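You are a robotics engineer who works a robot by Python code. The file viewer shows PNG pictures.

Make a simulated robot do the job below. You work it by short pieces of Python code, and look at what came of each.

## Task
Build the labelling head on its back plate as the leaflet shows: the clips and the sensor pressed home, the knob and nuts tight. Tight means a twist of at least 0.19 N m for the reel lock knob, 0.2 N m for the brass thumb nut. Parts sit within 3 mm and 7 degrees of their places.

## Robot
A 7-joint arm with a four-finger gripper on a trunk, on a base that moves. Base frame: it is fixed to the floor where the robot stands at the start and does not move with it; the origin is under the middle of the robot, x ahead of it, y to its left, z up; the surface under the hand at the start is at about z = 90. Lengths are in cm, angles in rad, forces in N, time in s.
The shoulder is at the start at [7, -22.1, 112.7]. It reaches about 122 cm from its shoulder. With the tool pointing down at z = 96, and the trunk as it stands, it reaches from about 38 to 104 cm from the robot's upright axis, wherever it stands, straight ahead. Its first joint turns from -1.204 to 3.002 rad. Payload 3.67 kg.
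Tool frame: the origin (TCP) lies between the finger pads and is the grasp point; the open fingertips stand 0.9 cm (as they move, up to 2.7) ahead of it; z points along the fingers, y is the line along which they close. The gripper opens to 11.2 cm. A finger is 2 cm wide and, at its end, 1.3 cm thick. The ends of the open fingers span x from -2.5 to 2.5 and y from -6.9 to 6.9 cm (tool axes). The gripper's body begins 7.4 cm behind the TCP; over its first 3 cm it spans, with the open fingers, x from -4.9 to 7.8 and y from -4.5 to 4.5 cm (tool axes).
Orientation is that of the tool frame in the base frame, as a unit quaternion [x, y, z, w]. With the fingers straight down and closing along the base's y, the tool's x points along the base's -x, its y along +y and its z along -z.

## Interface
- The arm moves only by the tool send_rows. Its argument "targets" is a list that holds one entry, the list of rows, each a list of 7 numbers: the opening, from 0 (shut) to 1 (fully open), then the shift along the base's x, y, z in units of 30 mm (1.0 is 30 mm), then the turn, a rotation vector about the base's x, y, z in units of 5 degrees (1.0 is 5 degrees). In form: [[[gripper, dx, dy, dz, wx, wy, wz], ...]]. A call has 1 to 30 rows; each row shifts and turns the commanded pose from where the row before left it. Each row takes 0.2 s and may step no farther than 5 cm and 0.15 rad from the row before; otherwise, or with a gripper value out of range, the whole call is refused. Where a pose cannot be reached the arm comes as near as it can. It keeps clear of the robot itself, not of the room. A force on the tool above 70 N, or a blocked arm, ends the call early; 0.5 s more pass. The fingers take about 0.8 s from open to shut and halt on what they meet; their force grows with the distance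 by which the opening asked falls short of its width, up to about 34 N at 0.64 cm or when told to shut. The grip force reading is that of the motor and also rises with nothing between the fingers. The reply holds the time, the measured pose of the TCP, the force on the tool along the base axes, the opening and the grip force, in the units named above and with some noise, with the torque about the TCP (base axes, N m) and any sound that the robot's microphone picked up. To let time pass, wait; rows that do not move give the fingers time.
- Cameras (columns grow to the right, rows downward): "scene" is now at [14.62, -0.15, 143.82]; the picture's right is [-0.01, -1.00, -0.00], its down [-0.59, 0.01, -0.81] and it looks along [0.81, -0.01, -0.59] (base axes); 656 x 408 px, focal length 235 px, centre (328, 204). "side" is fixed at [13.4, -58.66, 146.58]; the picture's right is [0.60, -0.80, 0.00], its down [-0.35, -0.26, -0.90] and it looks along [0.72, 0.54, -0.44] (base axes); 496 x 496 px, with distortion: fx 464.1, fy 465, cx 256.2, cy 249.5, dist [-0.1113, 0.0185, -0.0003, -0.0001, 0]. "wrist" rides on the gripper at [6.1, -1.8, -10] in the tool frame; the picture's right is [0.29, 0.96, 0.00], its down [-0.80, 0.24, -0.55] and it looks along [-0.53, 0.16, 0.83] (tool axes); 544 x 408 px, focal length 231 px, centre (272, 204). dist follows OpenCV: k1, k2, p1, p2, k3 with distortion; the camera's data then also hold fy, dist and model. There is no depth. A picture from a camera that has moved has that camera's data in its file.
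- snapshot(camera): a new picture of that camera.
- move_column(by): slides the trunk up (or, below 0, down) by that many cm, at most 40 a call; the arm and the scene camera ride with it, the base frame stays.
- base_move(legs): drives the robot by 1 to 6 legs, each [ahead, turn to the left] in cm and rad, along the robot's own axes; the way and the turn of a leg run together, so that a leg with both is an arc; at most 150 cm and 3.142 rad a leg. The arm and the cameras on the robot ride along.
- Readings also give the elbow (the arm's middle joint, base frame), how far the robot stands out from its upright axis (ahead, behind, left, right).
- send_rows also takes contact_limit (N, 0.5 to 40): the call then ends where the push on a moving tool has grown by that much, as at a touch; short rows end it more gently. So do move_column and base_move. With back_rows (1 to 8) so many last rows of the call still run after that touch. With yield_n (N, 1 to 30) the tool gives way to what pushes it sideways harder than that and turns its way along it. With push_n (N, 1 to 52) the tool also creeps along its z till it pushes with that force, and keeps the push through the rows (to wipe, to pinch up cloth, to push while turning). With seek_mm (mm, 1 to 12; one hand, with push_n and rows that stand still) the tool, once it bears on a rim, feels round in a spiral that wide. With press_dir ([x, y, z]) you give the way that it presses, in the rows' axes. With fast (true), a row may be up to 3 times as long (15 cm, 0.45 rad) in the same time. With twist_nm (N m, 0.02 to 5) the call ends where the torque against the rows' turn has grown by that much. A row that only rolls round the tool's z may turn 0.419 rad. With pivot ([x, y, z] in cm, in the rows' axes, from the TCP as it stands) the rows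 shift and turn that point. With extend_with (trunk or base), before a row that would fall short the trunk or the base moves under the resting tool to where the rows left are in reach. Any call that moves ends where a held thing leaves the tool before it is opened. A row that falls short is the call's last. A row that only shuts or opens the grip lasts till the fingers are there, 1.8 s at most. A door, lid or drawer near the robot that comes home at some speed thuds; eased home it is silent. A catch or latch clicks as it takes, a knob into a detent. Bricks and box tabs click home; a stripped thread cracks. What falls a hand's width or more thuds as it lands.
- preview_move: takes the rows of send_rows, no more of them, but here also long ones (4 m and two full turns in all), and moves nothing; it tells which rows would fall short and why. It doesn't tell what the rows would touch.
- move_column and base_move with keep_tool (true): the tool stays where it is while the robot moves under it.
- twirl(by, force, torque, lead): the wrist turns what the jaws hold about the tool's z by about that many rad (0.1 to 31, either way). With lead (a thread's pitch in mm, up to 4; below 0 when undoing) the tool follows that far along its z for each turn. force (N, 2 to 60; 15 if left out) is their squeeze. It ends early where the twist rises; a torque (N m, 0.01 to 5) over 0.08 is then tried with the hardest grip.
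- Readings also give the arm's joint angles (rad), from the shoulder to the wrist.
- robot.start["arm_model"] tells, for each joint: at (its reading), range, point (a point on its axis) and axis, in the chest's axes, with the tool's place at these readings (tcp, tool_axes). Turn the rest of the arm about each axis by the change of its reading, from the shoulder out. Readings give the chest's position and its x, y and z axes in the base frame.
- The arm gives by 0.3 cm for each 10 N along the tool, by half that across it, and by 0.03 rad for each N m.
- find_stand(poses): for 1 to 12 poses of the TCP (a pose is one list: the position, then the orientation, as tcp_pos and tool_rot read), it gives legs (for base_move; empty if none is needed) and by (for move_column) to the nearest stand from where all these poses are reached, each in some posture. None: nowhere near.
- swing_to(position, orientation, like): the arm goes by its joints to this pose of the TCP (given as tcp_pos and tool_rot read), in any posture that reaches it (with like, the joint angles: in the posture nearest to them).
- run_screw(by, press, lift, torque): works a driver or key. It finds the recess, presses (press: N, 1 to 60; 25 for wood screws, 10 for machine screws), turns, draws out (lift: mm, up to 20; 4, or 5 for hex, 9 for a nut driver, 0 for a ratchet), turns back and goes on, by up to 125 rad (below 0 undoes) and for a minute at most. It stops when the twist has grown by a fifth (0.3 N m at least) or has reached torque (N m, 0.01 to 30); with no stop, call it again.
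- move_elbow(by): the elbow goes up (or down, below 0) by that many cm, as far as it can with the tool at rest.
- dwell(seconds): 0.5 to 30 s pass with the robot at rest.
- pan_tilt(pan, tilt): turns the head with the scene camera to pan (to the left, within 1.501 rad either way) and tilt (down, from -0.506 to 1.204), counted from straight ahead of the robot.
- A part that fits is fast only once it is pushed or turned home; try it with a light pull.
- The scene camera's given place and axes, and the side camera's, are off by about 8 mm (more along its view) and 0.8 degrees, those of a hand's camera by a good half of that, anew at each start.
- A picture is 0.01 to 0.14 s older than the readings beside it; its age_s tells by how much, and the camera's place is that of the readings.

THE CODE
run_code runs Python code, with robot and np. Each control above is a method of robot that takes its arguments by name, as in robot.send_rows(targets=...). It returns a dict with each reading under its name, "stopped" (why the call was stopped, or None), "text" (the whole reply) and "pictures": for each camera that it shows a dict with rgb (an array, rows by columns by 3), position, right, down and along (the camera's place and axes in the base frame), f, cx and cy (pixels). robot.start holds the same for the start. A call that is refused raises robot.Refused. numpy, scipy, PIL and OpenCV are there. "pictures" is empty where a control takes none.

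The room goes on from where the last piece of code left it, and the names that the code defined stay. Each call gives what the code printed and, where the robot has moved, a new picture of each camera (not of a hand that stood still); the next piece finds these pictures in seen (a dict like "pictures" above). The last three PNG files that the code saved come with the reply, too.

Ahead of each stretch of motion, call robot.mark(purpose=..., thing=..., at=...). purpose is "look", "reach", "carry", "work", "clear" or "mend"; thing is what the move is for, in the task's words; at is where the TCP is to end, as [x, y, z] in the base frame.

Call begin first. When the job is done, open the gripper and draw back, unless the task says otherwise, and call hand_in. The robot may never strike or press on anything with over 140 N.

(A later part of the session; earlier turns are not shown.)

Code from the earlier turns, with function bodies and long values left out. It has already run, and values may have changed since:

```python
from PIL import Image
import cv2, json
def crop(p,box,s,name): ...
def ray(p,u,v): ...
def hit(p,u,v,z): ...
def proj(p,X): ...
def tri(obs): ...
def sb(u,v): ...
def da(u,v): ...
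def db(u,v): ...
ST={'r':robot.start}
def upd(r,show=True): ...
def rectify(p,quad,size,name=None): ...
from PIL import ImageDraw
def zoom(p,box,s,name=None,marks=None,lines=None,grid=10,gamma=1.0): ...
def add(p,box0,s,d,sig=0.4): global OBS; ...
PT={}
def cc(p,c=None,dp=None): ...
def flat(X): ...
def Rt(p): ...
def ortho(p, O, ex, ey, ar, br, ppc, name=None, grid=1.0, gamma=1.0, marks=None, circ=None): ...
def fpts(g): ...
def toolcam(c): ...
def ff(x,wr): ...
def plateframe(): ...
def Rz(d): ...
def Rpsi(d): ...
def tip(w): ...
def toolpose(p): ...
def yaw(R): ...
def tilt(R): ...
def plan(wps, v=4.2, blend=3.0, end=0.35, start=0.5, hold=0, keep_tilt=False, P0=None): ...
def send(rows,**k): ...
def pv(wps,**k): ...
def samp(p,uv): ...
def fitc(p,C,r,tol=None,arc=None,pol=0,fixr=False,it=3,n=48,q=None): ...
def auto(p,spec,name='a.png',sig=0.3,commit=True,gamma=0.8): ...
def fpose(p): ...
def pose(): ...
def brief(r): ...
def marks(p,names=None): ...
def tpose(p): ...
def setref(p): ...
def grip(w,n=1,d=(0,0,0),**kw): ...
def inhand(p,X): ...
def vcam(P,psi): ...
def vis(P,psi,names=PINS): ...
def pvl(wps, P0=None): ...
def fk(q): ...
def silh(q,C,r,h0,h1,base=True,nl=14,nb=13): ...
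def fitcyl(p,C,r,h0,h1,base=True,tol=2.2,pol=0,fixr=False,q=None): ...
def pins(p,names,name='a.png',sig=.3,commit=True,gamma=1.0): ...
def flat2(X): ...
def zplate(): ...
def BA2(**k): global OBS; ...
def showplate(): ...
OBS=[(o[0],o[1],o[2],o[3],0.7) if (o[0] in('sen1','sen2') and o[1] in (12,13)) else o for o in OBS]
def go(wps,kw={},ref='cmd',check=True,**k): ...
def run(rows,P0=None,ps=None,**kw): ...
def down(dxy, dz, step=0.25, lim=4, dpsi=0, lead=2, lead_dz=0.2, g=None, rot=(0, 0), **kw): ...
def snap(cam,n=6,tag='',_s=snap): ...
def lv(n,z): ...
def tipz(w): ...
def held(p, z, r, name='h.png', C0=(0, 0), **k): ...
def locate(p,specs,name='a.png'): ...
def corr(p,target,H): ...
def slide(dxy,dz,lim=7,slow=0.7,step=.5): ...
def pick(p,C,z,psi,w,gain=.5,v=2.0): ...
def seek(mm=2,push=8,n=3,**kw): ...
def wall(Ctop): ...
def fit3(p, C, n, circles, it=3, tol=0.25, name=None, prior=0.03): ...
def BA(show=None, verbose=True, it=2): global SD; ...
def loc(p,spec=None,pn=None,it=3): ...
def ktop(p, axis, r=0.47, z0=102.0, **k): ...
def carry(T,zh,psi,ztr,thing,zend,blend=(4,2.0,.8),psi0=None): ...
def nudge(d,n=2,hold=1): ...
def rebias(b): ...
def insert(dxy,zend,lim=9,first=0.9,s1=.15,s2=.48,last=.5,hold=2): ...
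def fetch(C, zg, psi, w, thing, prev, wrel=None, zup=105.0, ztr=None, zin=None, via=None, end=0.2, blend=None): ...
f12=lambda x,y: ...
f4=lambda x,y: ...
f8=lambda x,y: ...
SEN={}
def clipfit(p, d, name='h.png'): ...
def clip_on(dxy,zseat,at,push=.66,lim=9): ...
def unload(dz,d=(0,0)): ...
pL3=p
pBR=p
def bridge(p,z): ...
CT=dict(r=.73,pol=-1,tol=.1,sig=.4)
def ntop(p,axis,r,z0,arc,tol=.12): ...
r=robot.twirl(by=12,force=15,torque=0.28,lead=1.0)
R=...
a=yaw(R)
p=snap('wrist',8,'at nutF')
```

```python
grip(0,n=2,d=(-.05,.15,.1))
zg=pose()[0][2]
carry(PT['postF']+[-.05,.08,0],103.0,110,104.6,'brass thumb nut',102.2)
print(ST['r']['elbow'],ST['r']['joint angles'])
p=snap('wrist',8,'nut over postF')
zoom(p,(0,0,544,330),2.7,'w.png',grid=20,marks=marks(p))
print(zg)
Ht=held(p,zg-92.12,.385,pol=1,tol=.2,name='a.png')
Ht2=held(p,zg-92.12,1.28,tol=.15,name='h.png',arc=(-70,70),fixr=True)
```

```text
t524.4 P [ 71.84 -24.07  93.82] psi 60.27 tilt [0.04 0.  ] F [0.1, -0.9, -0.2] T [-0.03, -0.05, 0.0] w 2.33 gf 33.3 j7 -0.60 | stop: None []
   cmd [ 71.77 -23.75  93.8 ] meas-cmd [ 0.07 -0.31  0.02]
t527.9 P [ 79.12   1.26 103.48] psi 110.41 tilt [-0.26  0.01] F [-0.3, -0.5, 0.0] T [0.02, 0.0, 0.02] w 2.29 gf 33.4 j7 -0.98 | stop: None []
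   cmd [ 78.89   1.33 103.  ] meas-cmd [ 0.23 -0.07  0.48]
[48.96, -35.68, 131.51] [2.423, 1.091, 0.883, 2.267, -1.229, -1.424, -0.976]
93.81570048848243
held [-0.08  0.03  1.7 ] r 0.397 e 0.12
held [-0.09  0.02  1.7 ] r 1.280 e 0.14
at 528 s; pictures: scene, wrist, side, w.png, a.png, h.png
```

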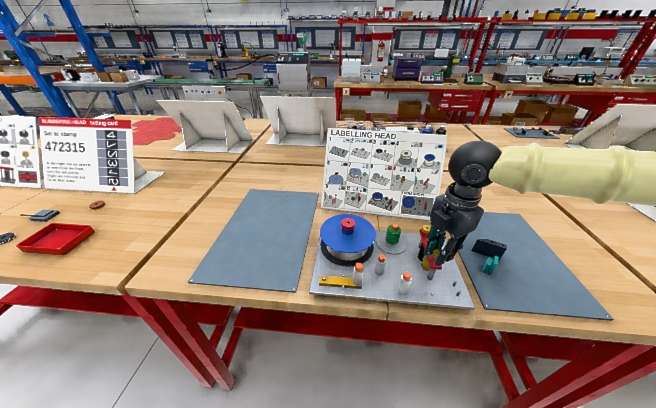

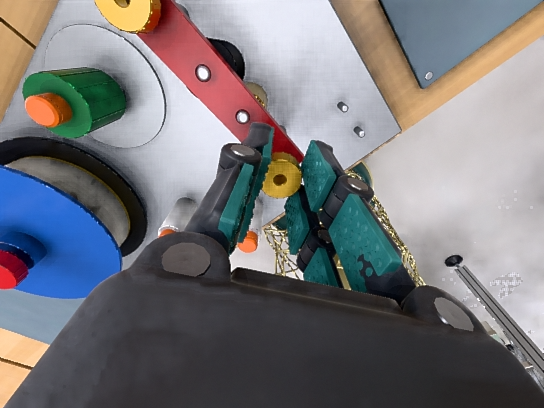

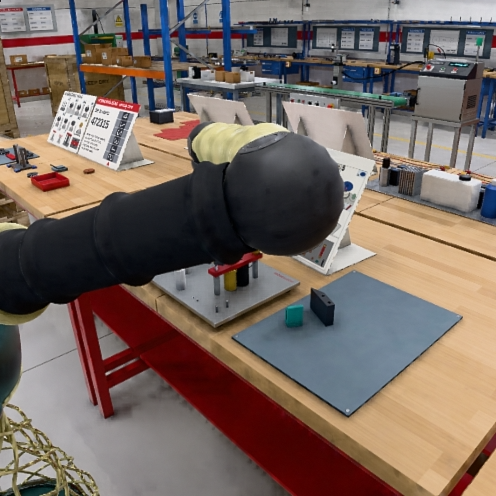

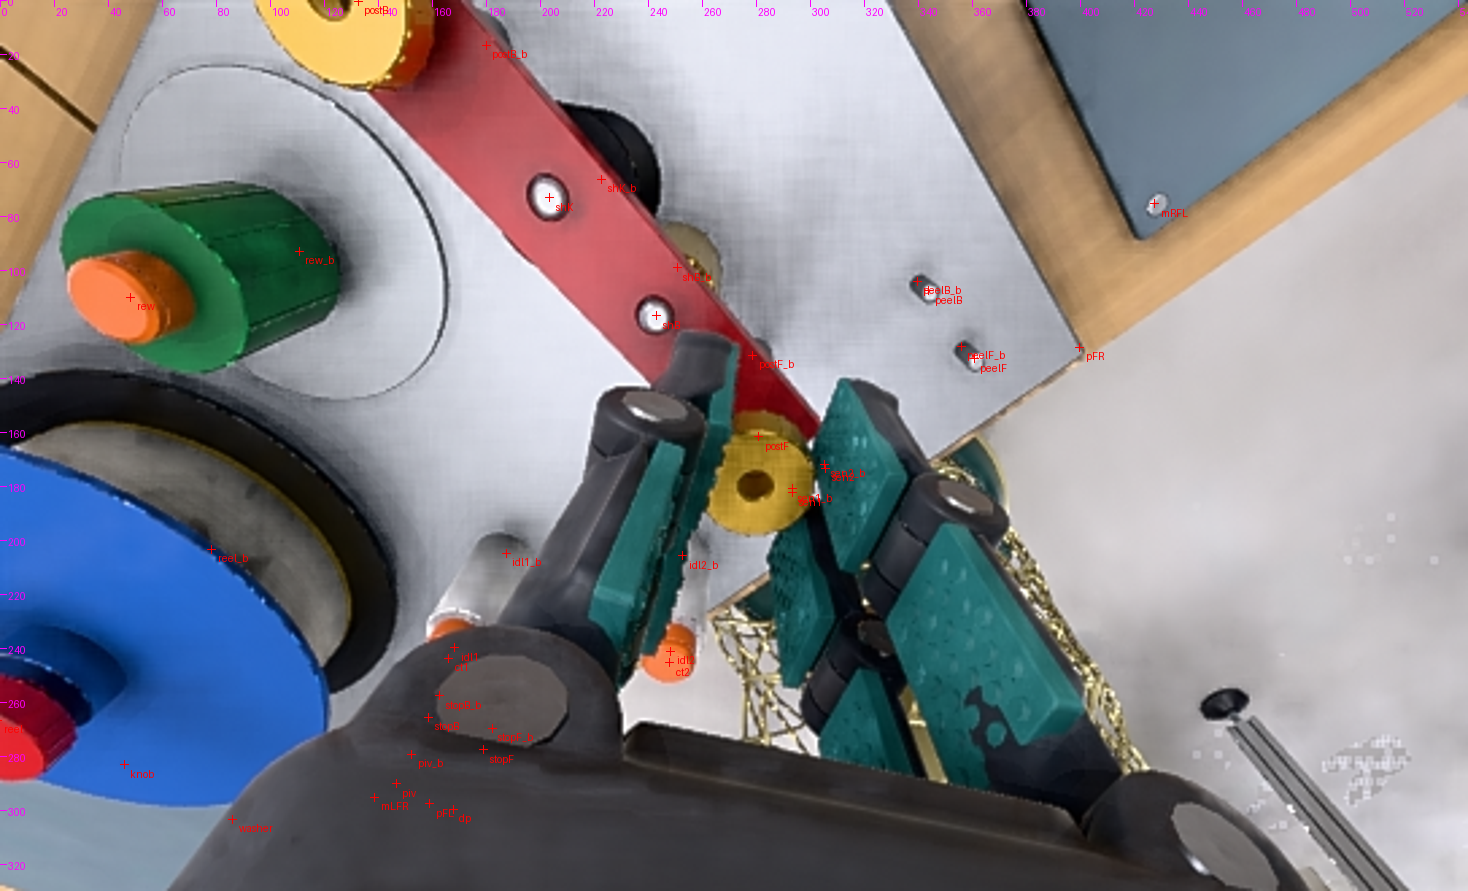

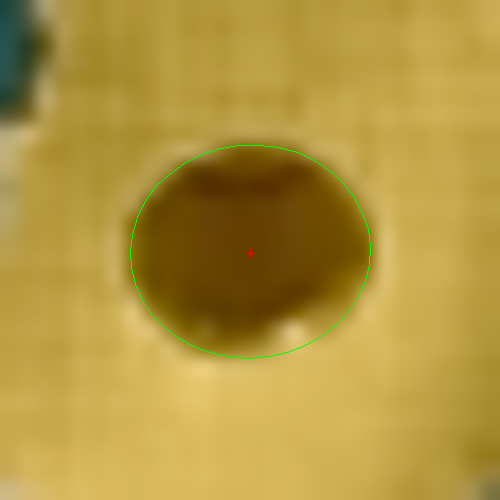

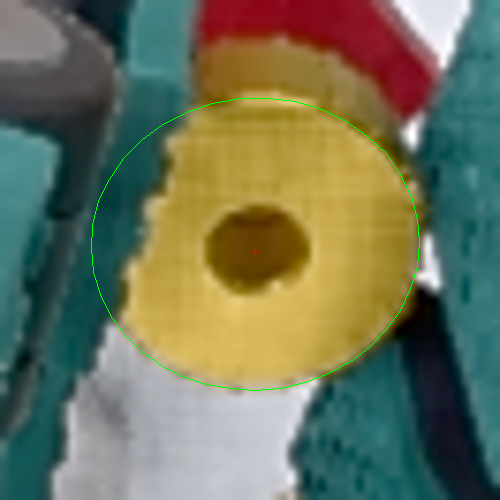

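```python
NF={'shB':dict(r=.27,pol=-1,tol=.1),'shK':dict(r=.27,pol=-1,tol=.1),'mRFL':dict(r=.3,pol=-1,tol=.2),'peelB':dict(r=.2,pol=-1,tol=.12,sig=.5),'peelF':dict(r=.2,pol=-1,tol=.12,sig=.5)}
P,R=loc(p,NF,['peelB','peelF'])
corr(p,lv('postF',P[2]-3.42),[-.05,.02,3.42])
```

```text
shB C [82.63  0.6  98.42] r 0.308 e 0.12 d [0.02 0.06]
shK C [85.83 -0.06 98.43] r 0.295 e 0.09 d [0.02 0.04]
mRFL C [ 71.02 -10.43  90.32] r 0.290 e 0.07 d [-0.11 -0.06]
peelB C [76.1  -3.89 93.61] r 0.197 e 0.11 d [-0.1   0.01]
peelF C [73.36 -3.38 93.6 ] r 0.215 e 0.12 d [-0.1  -0.01]
peelB [76.07 -3.89 92.16] r 0.293 e 0.09 d [-0.13  0.02]
peelF [73.3  -3.34 92.16] r 0.293 e 0.05 d [-0.17  0.03]
115 nut over postF n 7 rms 0.26 dp [-0.01 -0.   -0.18] [-0.01 -0.07  0.03] []
at [ 79.12   1.26 103.29] psi 110.44 [-0.19  0.01] read [ 79.2    1.17 103.26] meas-chain [ 0.23 -0.08  0.29]
corr [-0.13 -0.04 -0.  ]
at 528 s; pictures: b.png, c.png
```

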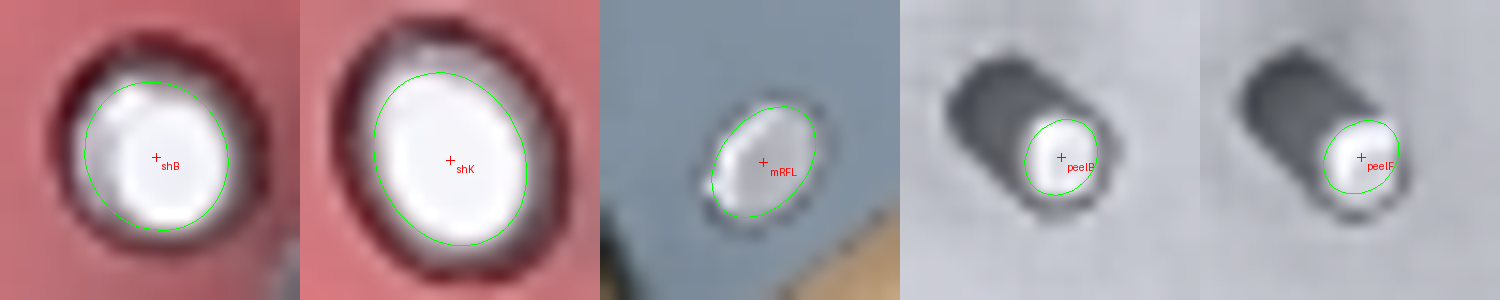

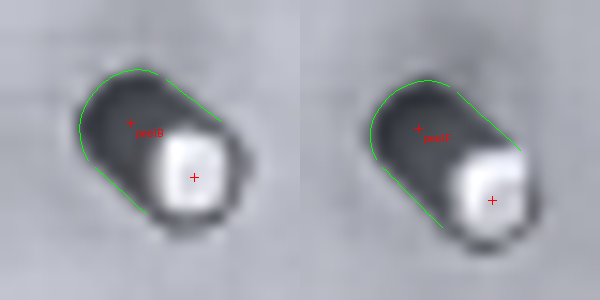

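```python
r=down((-0.07,-0.01),1.55,step=.13,lim=6)
p=snap('wrist',8,'nut on postF')
P,R=loc(p,{k:NF[k] for k in ('mRFL','shK')},['peelB','peelF'])
corr(p,lv('postF',P[2]-3.42),[-.05,.02,3.42]);print('nut foot',P[2]-3.42)
```

```text
t530.5 P [ 79.12   1.14 102.1 ] psi 110.59 tilt [-0.22 -0.01] F [0.2, -1.8, 0.4] T [-0.02, 0.06, -0.01] w 2.29 gf 34.4 j7 -0.97 | stop: stopped in row 11: the force on the tool changed by as much as was asked; the commanded pose now lies on the row's line, as far along as the tool got ["stopped in row 11: the force on the tool changed by as much as was asked; the commanded pose now lies on the row's line, as far along as the tool got"]
mRFL C [ 71.34 -10.52  90.32] r 0.294 e 0.12 d [ 0.2  -0.13]
shK C [85.96 -0.17 98.43] r 0.284 e 0.08 d [ 0.15 -0.07]
peelB [76.31 -3.98 92.17] r 0.292 e 0.07 d [ 0.12 -0.09]
peelF [73.56 -3.44 92.17] r 0.291 e 0.05 d [ 0.1  -0.08]
116 nut on postF n 4 rms 0.23 dp [-0.13  0.08 -0.04] [ 0.01  0.04 -0.04] []
at [ 78.99   1.22 102.06] psi 110.55 [-0.26  0.01] read [ 78.97   1.21 102.1 ] meas-chain None
corr [ 0.01 -0.01 -0.  ]
nut foot 98.64139312515744
at 530 s; pictures: scene, wrist, side, b.png, c.png
```

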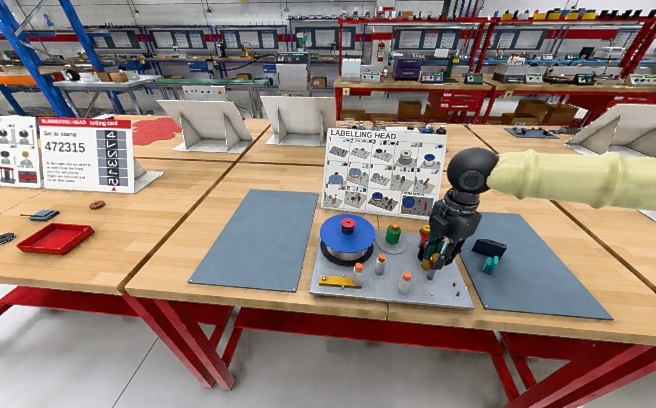

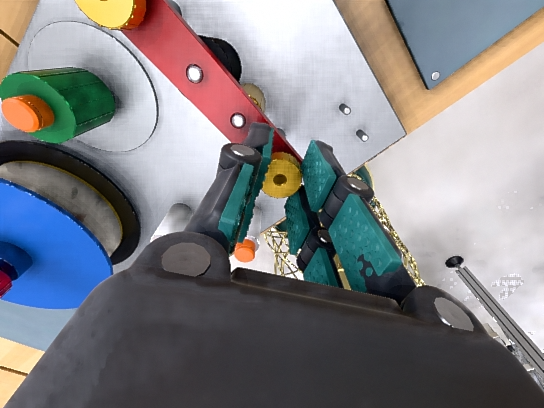

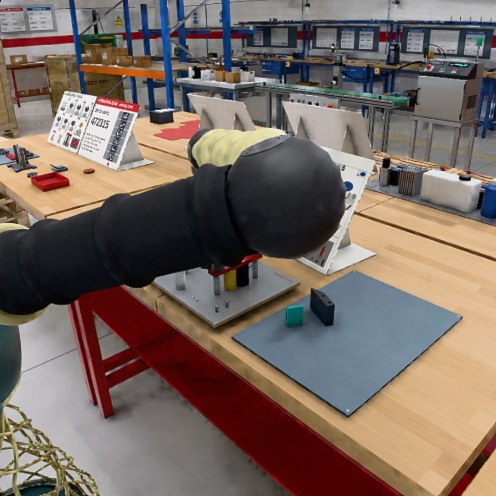

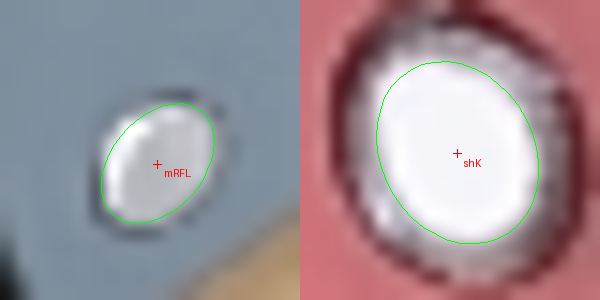

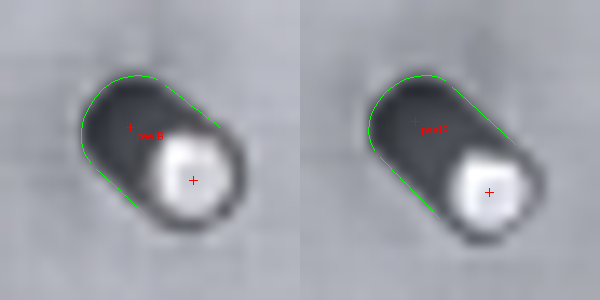

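```python
robot.mark(purpose='work',thing='brass thumb nut',at=[78.95,1.25,101.6])
r=robot.twirl(by=31,force=15,torque=0.28,lead=1.0)
brief(r);print(r['elbow'],r['joint angles'])
if not r['stopped']:
    r=robot.twirl(by=15,force=15,torque=0.28,lead=1.0)
    brief(r);print(r['elbow'],r['joint angles'])
p=snap('wrist',8,'nutF tight')
zoom(p,(0,0,544,330),2.7,'w.png',grid=20,marks=marks(p))
ps=snap('scene',6,''); pd=snap('side',6,'')
zoom(ps,(395,200,465,290),10,'s.png',grid=10)
zoom(pd,(200,215,285,300),10,'d.png',grid=10)
```

```text
t595.6 P [ 79.07   1.19 101.83] psi 169.63 tilt [0.17 0.38] F [-0.5, 0.1, -0.2] T [0.0, 0.0, -0.01] w 3.52 gf 0.0 j7 2.57 | stop: None ['mean force: [-0.22, 0.37, -0.33]', 'fingers rolled: 20.961', 'strokes: 7']
[53.31, 21.89, 159.46] [2.801, -0.269, -0.309, 2.281, 0.579, -0.686, 2.571]
t634.8 P [ 78.95   1.33 101.65] psi 258.37 tilt [-0.21  0.52] F [-0.3, 0.1, 0.6] T [0.0, 0.04, -0.01] w 3.52 gf 0.1 j7 1.55 | stop: the twist at the wrist rose to the torque asked for ['mean force: [0.11, 0.19, 0.04]', 'fingers rolled: 4.677', 'strokes: 5', 'stopped: the twist at the wrist rose to the torque asked for']
[50.32, 7.43, 161.6] [2.862, 0.03, -0.131, 2.279, 0.028, -0.588, 1.55]
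at 635 s; pictures: scene, wrist, side, w.png, s.png, d.png
```

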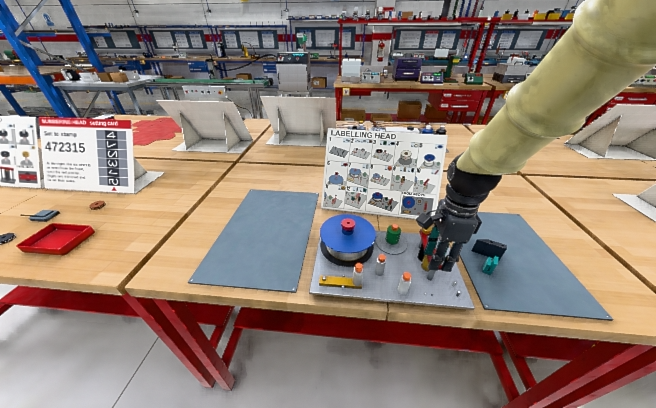

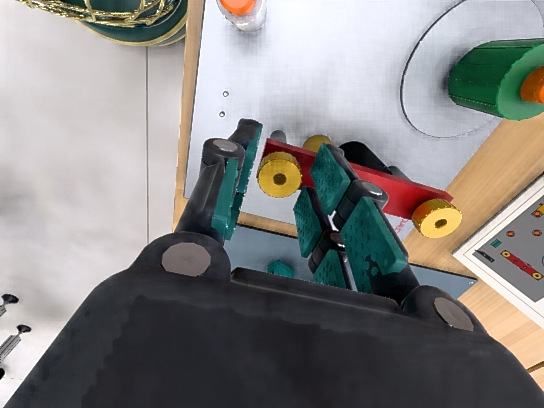

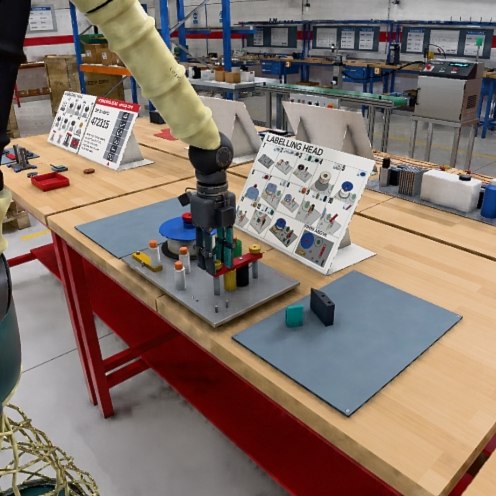

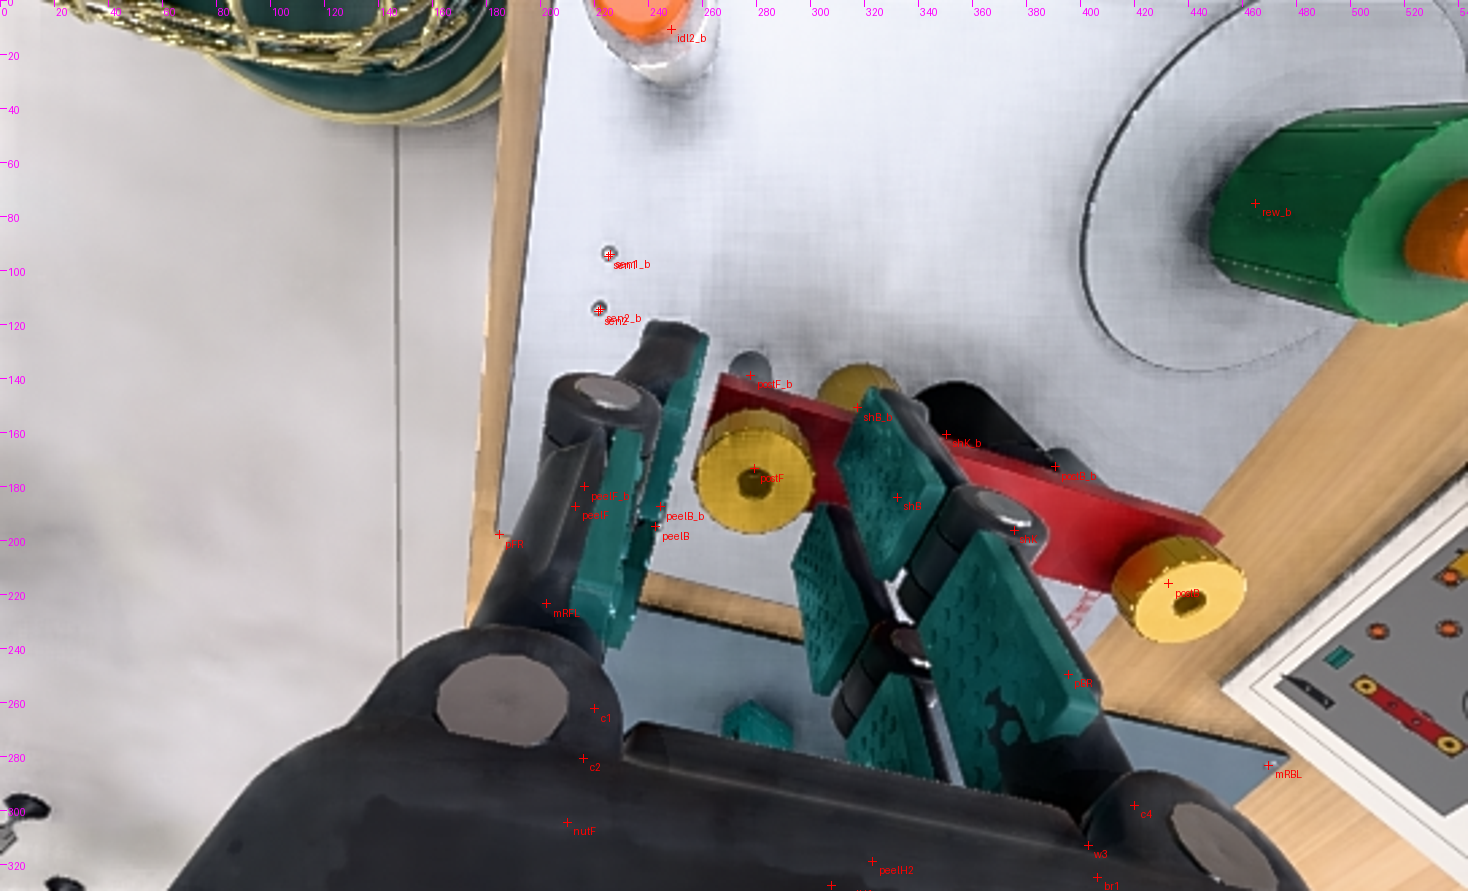

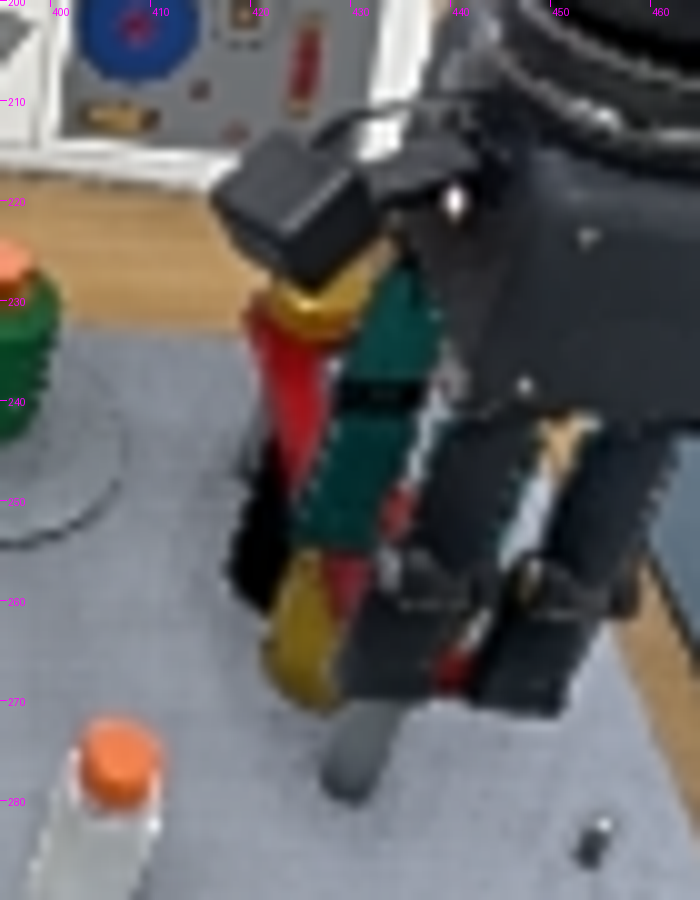

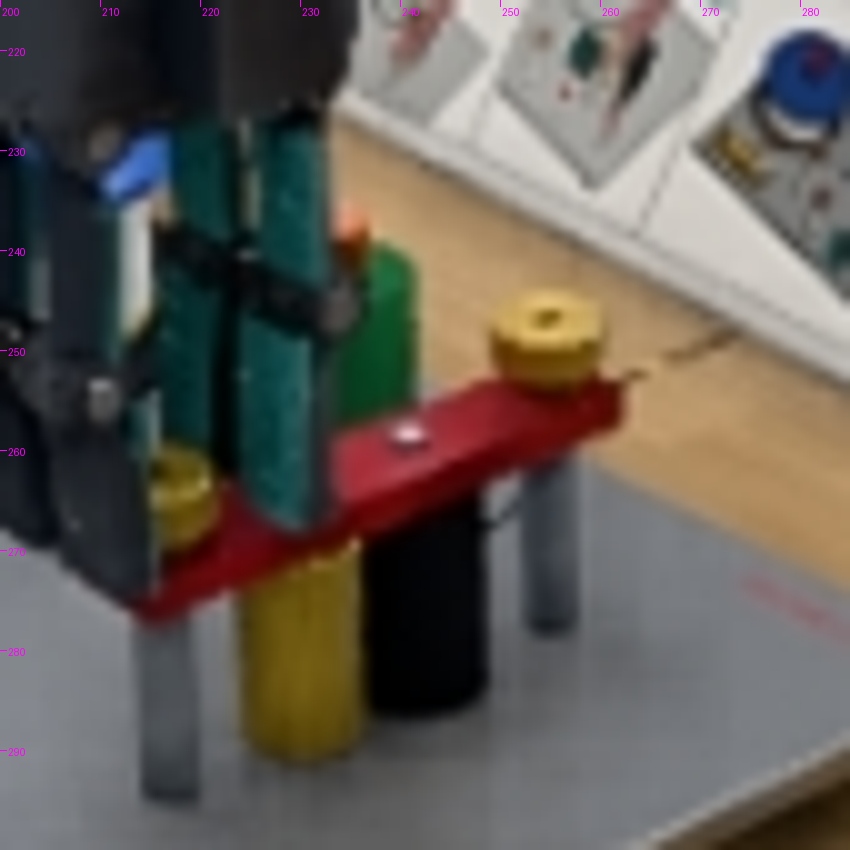

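```python
ST['psi']-=360; print(ST['psi']); pN=p
P,R=loc(p,{'sen1':dict(r=.11,pol=-1,tol=.1),'sen2':dict(r=.11,pol=-1,tol=.1),'mRBL':dict(r=.3,pol=-1,tol=.25,sig=.6)},[('postF',dict(h1=.5,sig=.6))])
a=yaw(R);ntop(p,PT['postF'],1.28,100.1,(a-75,a+75));ntop(p,PT['postB'],1.28,100.1,(-100,60))
q=cc(pBR);H1,H2=PT['peelH1'],PT['peelH2'];u=(H2-H1)[:2];u/=np.linalg.norm(u);v=np.array([-u[1],u[0]])
print('dir',np.degrees(np.arctan2(u[1],u[0])),np.linalg.norm((H2-H1)[:2]),np.linalg.norm((PT['peelB']-PT['peelF'])[:2]))
for xy in ((1133,320),(1043,402),(1267,493),(1183,550),(1332,575)):
    X=hit(q,xy[0]/2.7,xy[1]/2.7,95.3);print(X,'along %.2f left %.2f'%((X-H1)[:2]@u,(X-H1)[:2]@v))
d=PT['peelF']-PT['peelB'];print(np.degrees(np.arctan2(d[1],d[0])),PT['peelF'],PT['peelB'],PT['sen1'],PT['sen2'])
# leaflet plan view, rectified through known features
src=np.float32([(420,125),(1223,600),(902,1025),(484,678),(845,772),(492,357),(280,552),(738,383),(777,528)])/8+[0,140]
nm=['pFR','pFL','pBL','rew','reel','postF','postB','idl2','idl1']
ex=np.array([.982,-.191]);ey=np.array([.191,.982]);O=PT['pFR'][:2]
pl=lambda X:np.array([(X[:2]-O)@ex,(X[:2]-O)@ey])
px=lambda ab:np.array([(42-ab[1])*32,(27-ab[0])*32])
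Hh,_=cv2.findHomography((src-.5).astype(np.float32),np.float32([px(pl(PT[n])) for n in nm]))
im=Image.fromarray(cv2.warpPerspective(pL3['rgb'],Hh,(1440,950),flags=cv2.INTER_CUBIC));dd=ImageDraw.Draw(im)
for n in ('peelF','peelB','sen1','sen2','dp','shB','shK','piv'):
    x,y=px(pl(PT[n]));dd.ellipse([x-4,y-4,x+4,y+4],outline=(0,255,0))
im.save('a.png')
```

```text
-101.62857938002742
sen1 C [74.48  4.44 92.49] r 0.107 e 0.10 d [0.02 0.05]
sen2 C [74.17  2.88 92.49] r 0.094 e 0.06 d [0.01 0.06]
mRBL C [109.03 -17.4   90.32] r 0.297 e 0.10 d [0.12 0.08]
postF [78.94  1.33 92.17] r 0.694 e 0.02 d [-0.01  0.07]
117 nutF tight n 4 rms 0.19 dp [-0.01 -0.06 -0.02] [-0.01  0.02 -0.04] []
at [ 78.94   1.27 101.63] psi -101.67 [-0.23  0.51] read [ 78.92   1.15 101.74] meas-chain None
top [78.9   1.25 99.98] e 0.16
top [89.9  -0.93 99.94] e 0.14
dir 55.987505623538226 2.7949454040335593 2.7836790739564257
[ 84.24 -23.07  95.3 ] along -1.03 left 0.98
[ 85.72 -23.98  95.3 ] along -0.96 left -0.75
[ 86.95 -19.14  95.3 ] along 3.75 left 0.94
[ 88.35 -20.05  95.3 ] along 3.78 left -0.73
[ 88.58 -16.73  95.3 ] along 6.65 left 0.93
168.95057326010104 [73.46 -3.36 93.61] [76.19 -3.9  93.61] [74.47  4.39 92.49] [74.16  2.82 92.49]
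at 635 s; pictures: b.png, c.png, a.png
```

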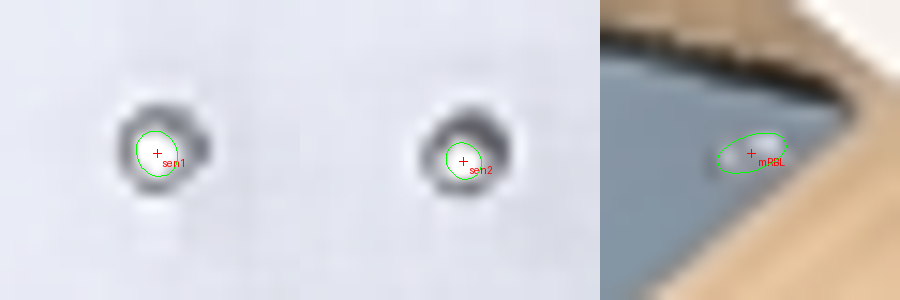

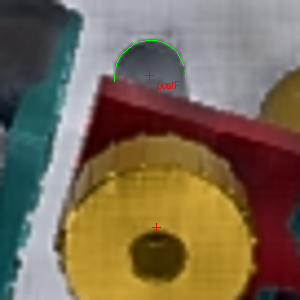

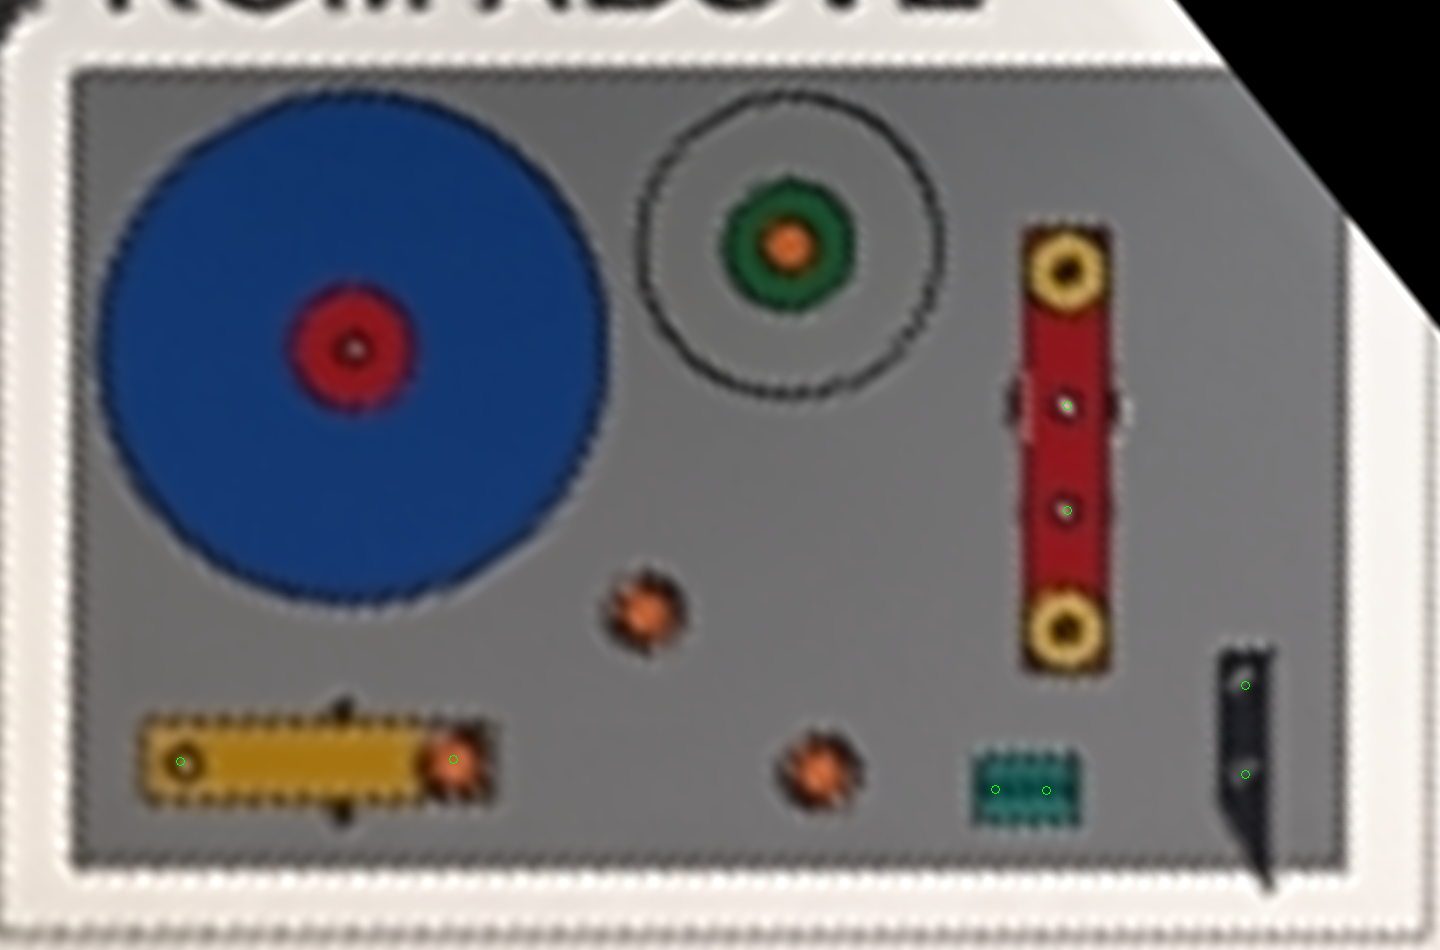

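```python
setref(p); ST['g']=3.52/11.2
CPe=(PT['peelH1']+PT['peelH2'])/2+np.r_[v*0.08,0]
fetch(CPe,95.45,-124,3.3,'peel plate','brass thumb nut',wrel=None,zup=105.4,ztr=103.3,zin=100.5,end=.16)
print(ST['r']['elbow'],ST['r']['joint angles'])
p=snap('wrist',8,'at peel')
zoom(p,(0,0,544,330),2.7,'w.png',grid=20,marks=marks(p),gamma=.7)
```

```text
t637.4 P [ 86.58 -21.58  95.56] psi -123.81 tilt [ 0.04 -0.05] F [0.1, 0.3, 0.4] T [-0.04, 0.04, 0.04] w 3.41 gf 0.0 j7 1.59 | stop: None []
   cmd [ 86.34 -21.57  95.45] meas-cmd [ 0.23 -0.01  0.11]
[60.36, -4.89, 154.6] [2.604, 0.234, -0.414, 1.936, 0.04, -0.625, 1.59]
at 637 s; pictures: scene, wrist, side, w.png
```

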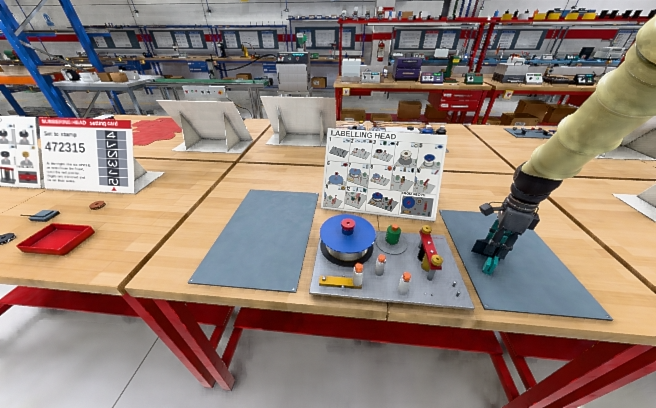

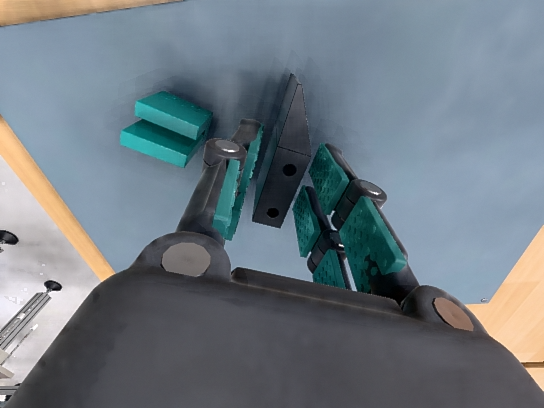

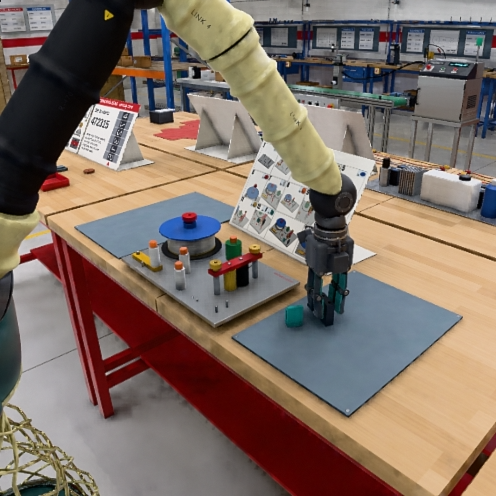

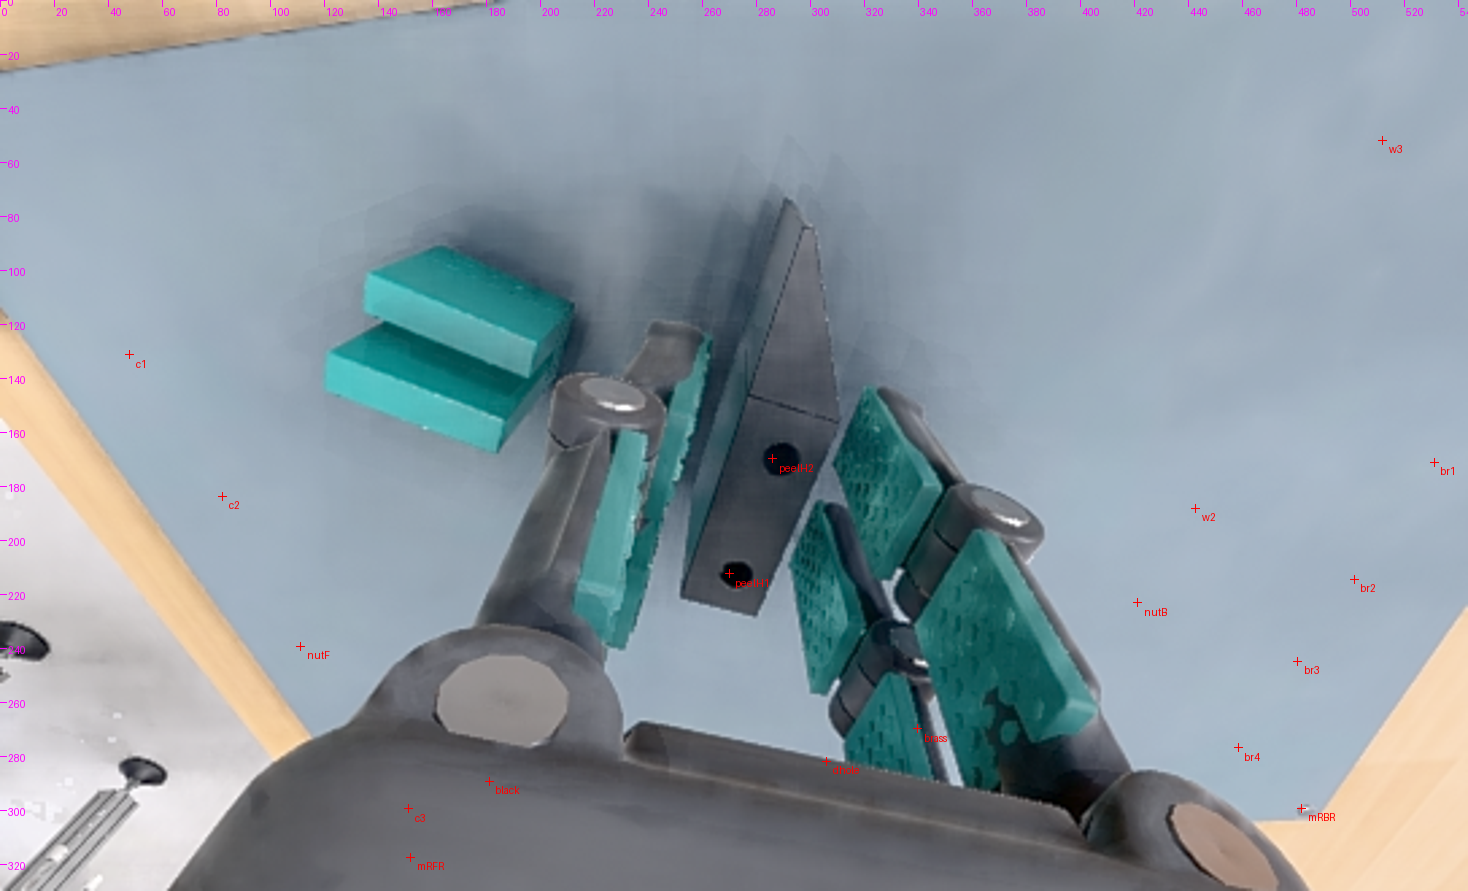

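```python
pPE=p
P,R=loc(p,{'peelH1':dict(r=.34,pol=1,tol=.2,uv=(272.8,213)),'peelH2':dict(r=.34,pol=1,tol=.2,uv=(289.5,170)),'mRBR':dict(r=.3,pol=-1,tol=.25,sig=.7,uv=(484,299.5))})
print([inhand(p,PT[n]) for n in ('peelH1','peelH2')])
zoom(p,(115,85,220,175),11,'a.png',grid=5,marks=[(*proj(cc(p),X)[0],n) for n,X in SEN.items()])
grip(0,n=2,d=(0,0,-.05))
p=snap('wrist',8,'peel held')
def peel(p,z):
    return np.array([held(p,z,.34,name=None,C0=(x,0),pol=1,tol=.2) for x in (1.4,-1.4)])
PH=peel(p,.2);print(np.linalg.norm(PH[0]-PH[1]))
zoom(p,(230,60,340,240),5.5,'w.png',grid=20,gamma=.7)
```

```text
peelH1 C [ 85.78 -22.84  95.3 ] r 0.342 e 0.13 d [ 0.16 -0.07]
peelH2 C [ 87.35 -20.51  95.3 ] r 0.346 e 0.08 d [ 0.16 -0.06]
mRBR C [104.01 -44.51  90.31] r 0.105 e 0.08 d [ 0.19 -0.11]
120 at peel n 3 rms 0.03 dp [-0.15  0.05 -0.02] [ 0.01  0.02 -0.01] []
at [ 86.43 -21.53  95.54] psi -123.82 [ 0.01 -0.04] read [ 86.5  -21.73  95.56] meas-chain [0.08 0.04 0.09]
[array([-1.48,  0.03,  0.24]), array([1.32, 0.04, 0.25])]
t638.1 P [ 86.43 -21.48  95.58] psi -123.89 tilt [-0.05 -0.06] F [-0.3, -0.3, 2.6] T [0.02, -0.01, 0.02] w 1.78 gf 33.7 j7 1.59 | stop: None []
   cmd [ 86.34 -21.57  95.4 ] meas-cmd [0.08 0.09 0.18]
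held [1.33 0.11 0.2 ] r 0.344 e 0.09
held [-1.44  0.1   0.2 ] r 0.343 e 0.09
2.7727902531954296
at 638 s; pictures: scene, wrist, side, b.png, a.png, w.png
```

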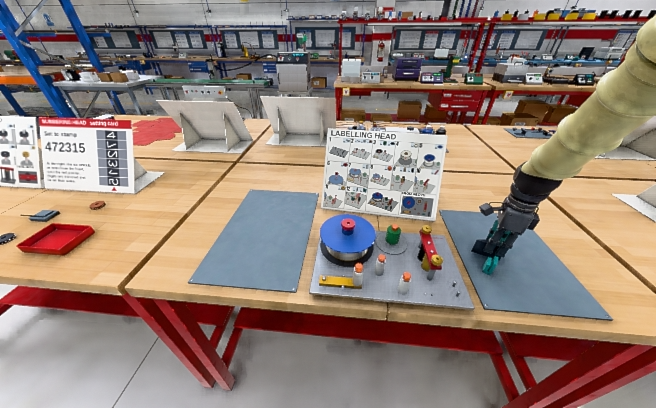

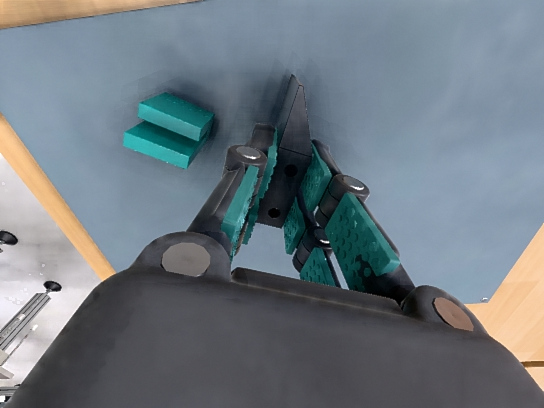

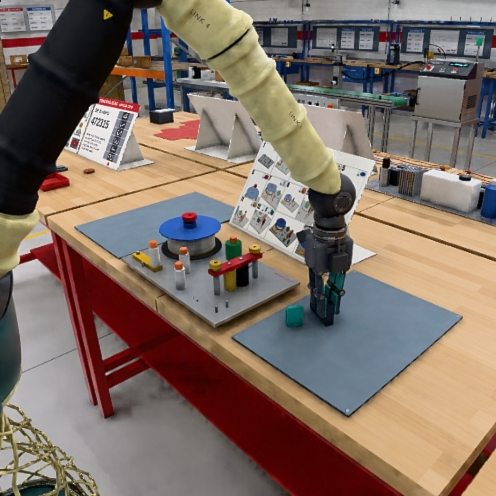

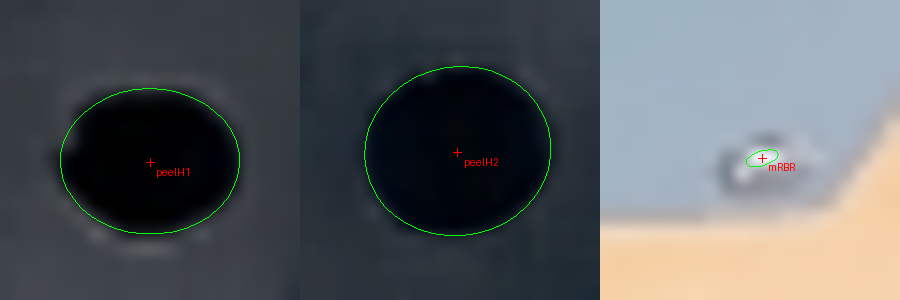

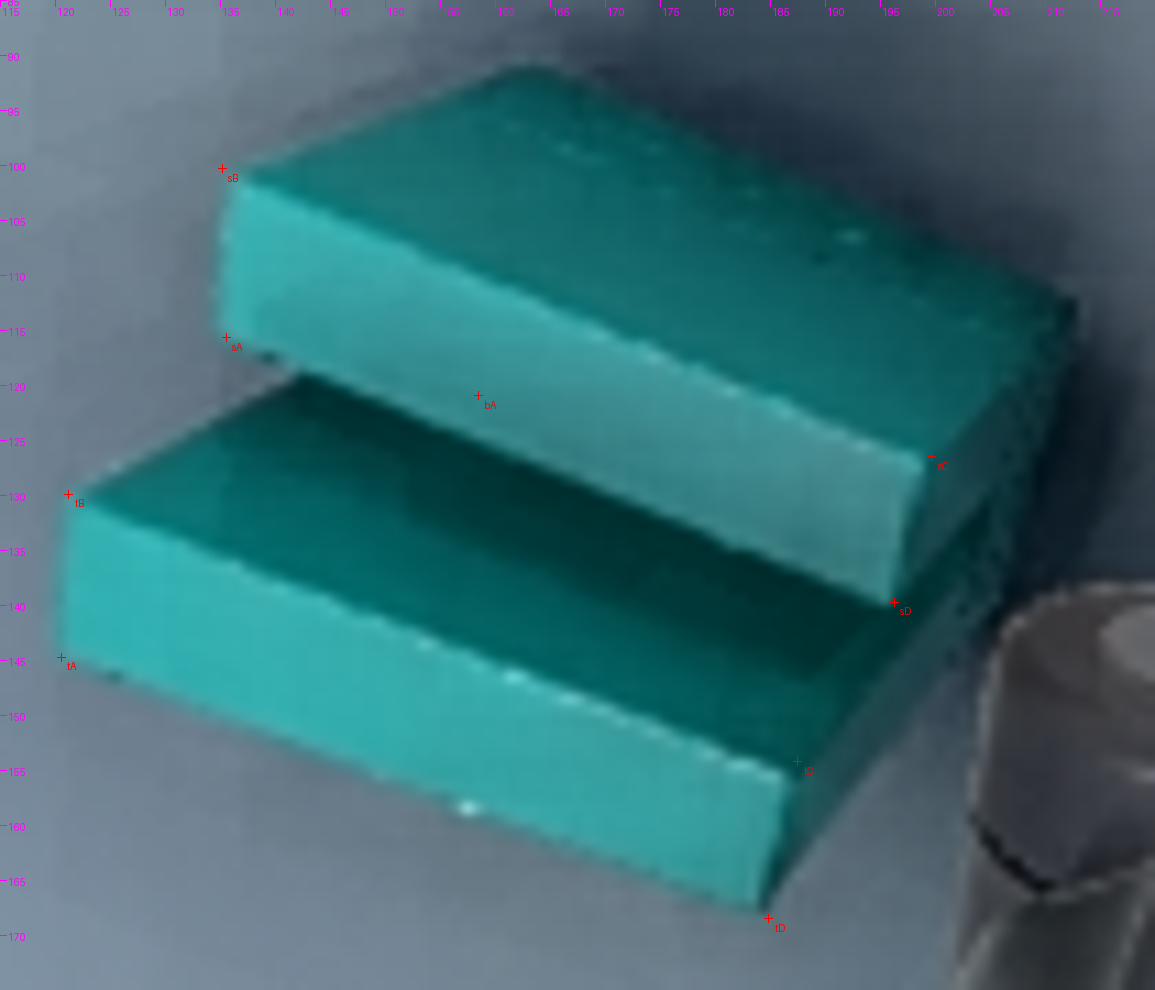

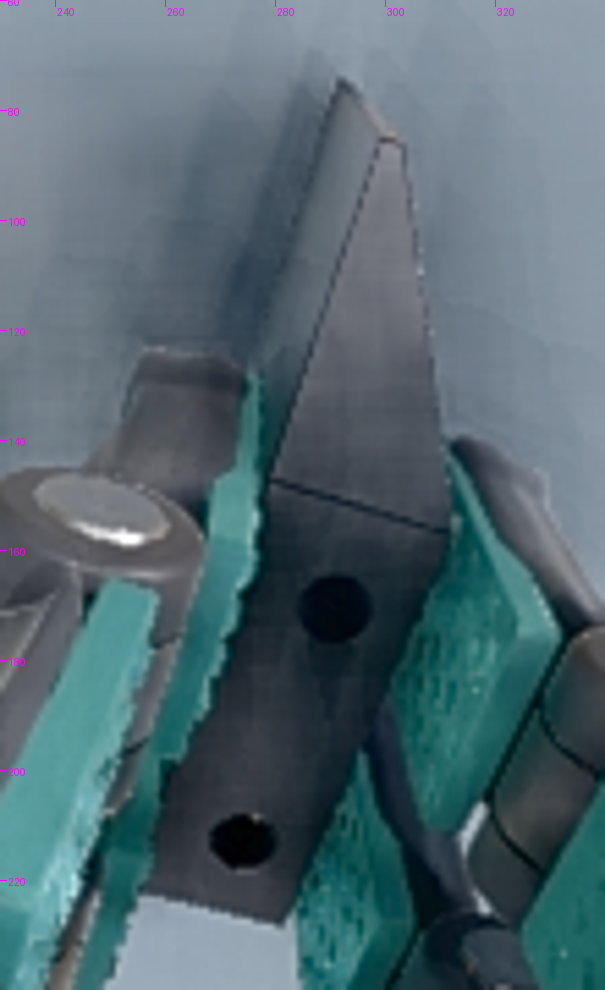

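```python
OBS[:]=[o for o in OBS if not(o[1]==120 and o[0]=='mRBR')]
rebias([.06,.05,.1])
carry([74.71,-3.725],99.35,-11.2,102.6,'peel plate',97.4,blend=(3,2.0,.8))
print(ST['r']['elbow'],ST['r']['joint angles'])
p=snap('wrist',8,'peel over pegs')
zoom(p,(0,0,544,330),2.7,'w.png',grid=20,marks=marks(p))
PH=peel(p,.27);print(np.linalg.norm(PH[0]-PH[1]))
```

```text
t642.7 P [74.63 -3.98 99.33] psi -11.46 tilt [-0.11  0.05] F [-0.2, -0.4, -0.5] T [0.0, -0.04, 0.0] w 1.78 gf 33.8 j7 0.34 | stop: None []
   cmd [74.71 -3.73 99.35] meas-cmd [-0.08 -0.26 -0.02]
[46.58, -6.14, 160.34] [2.906, 0.295, -0.141, 2.354, -0.482, -0.56, 0.337]
held [1.29 0.12 0.27] r 0.349 e 0.07
held [-1.5   0.11  0.27] r 0.345 e 0.08
2.793821644577418
at 643 s; pictures: scene, wrist, side, w.png
```

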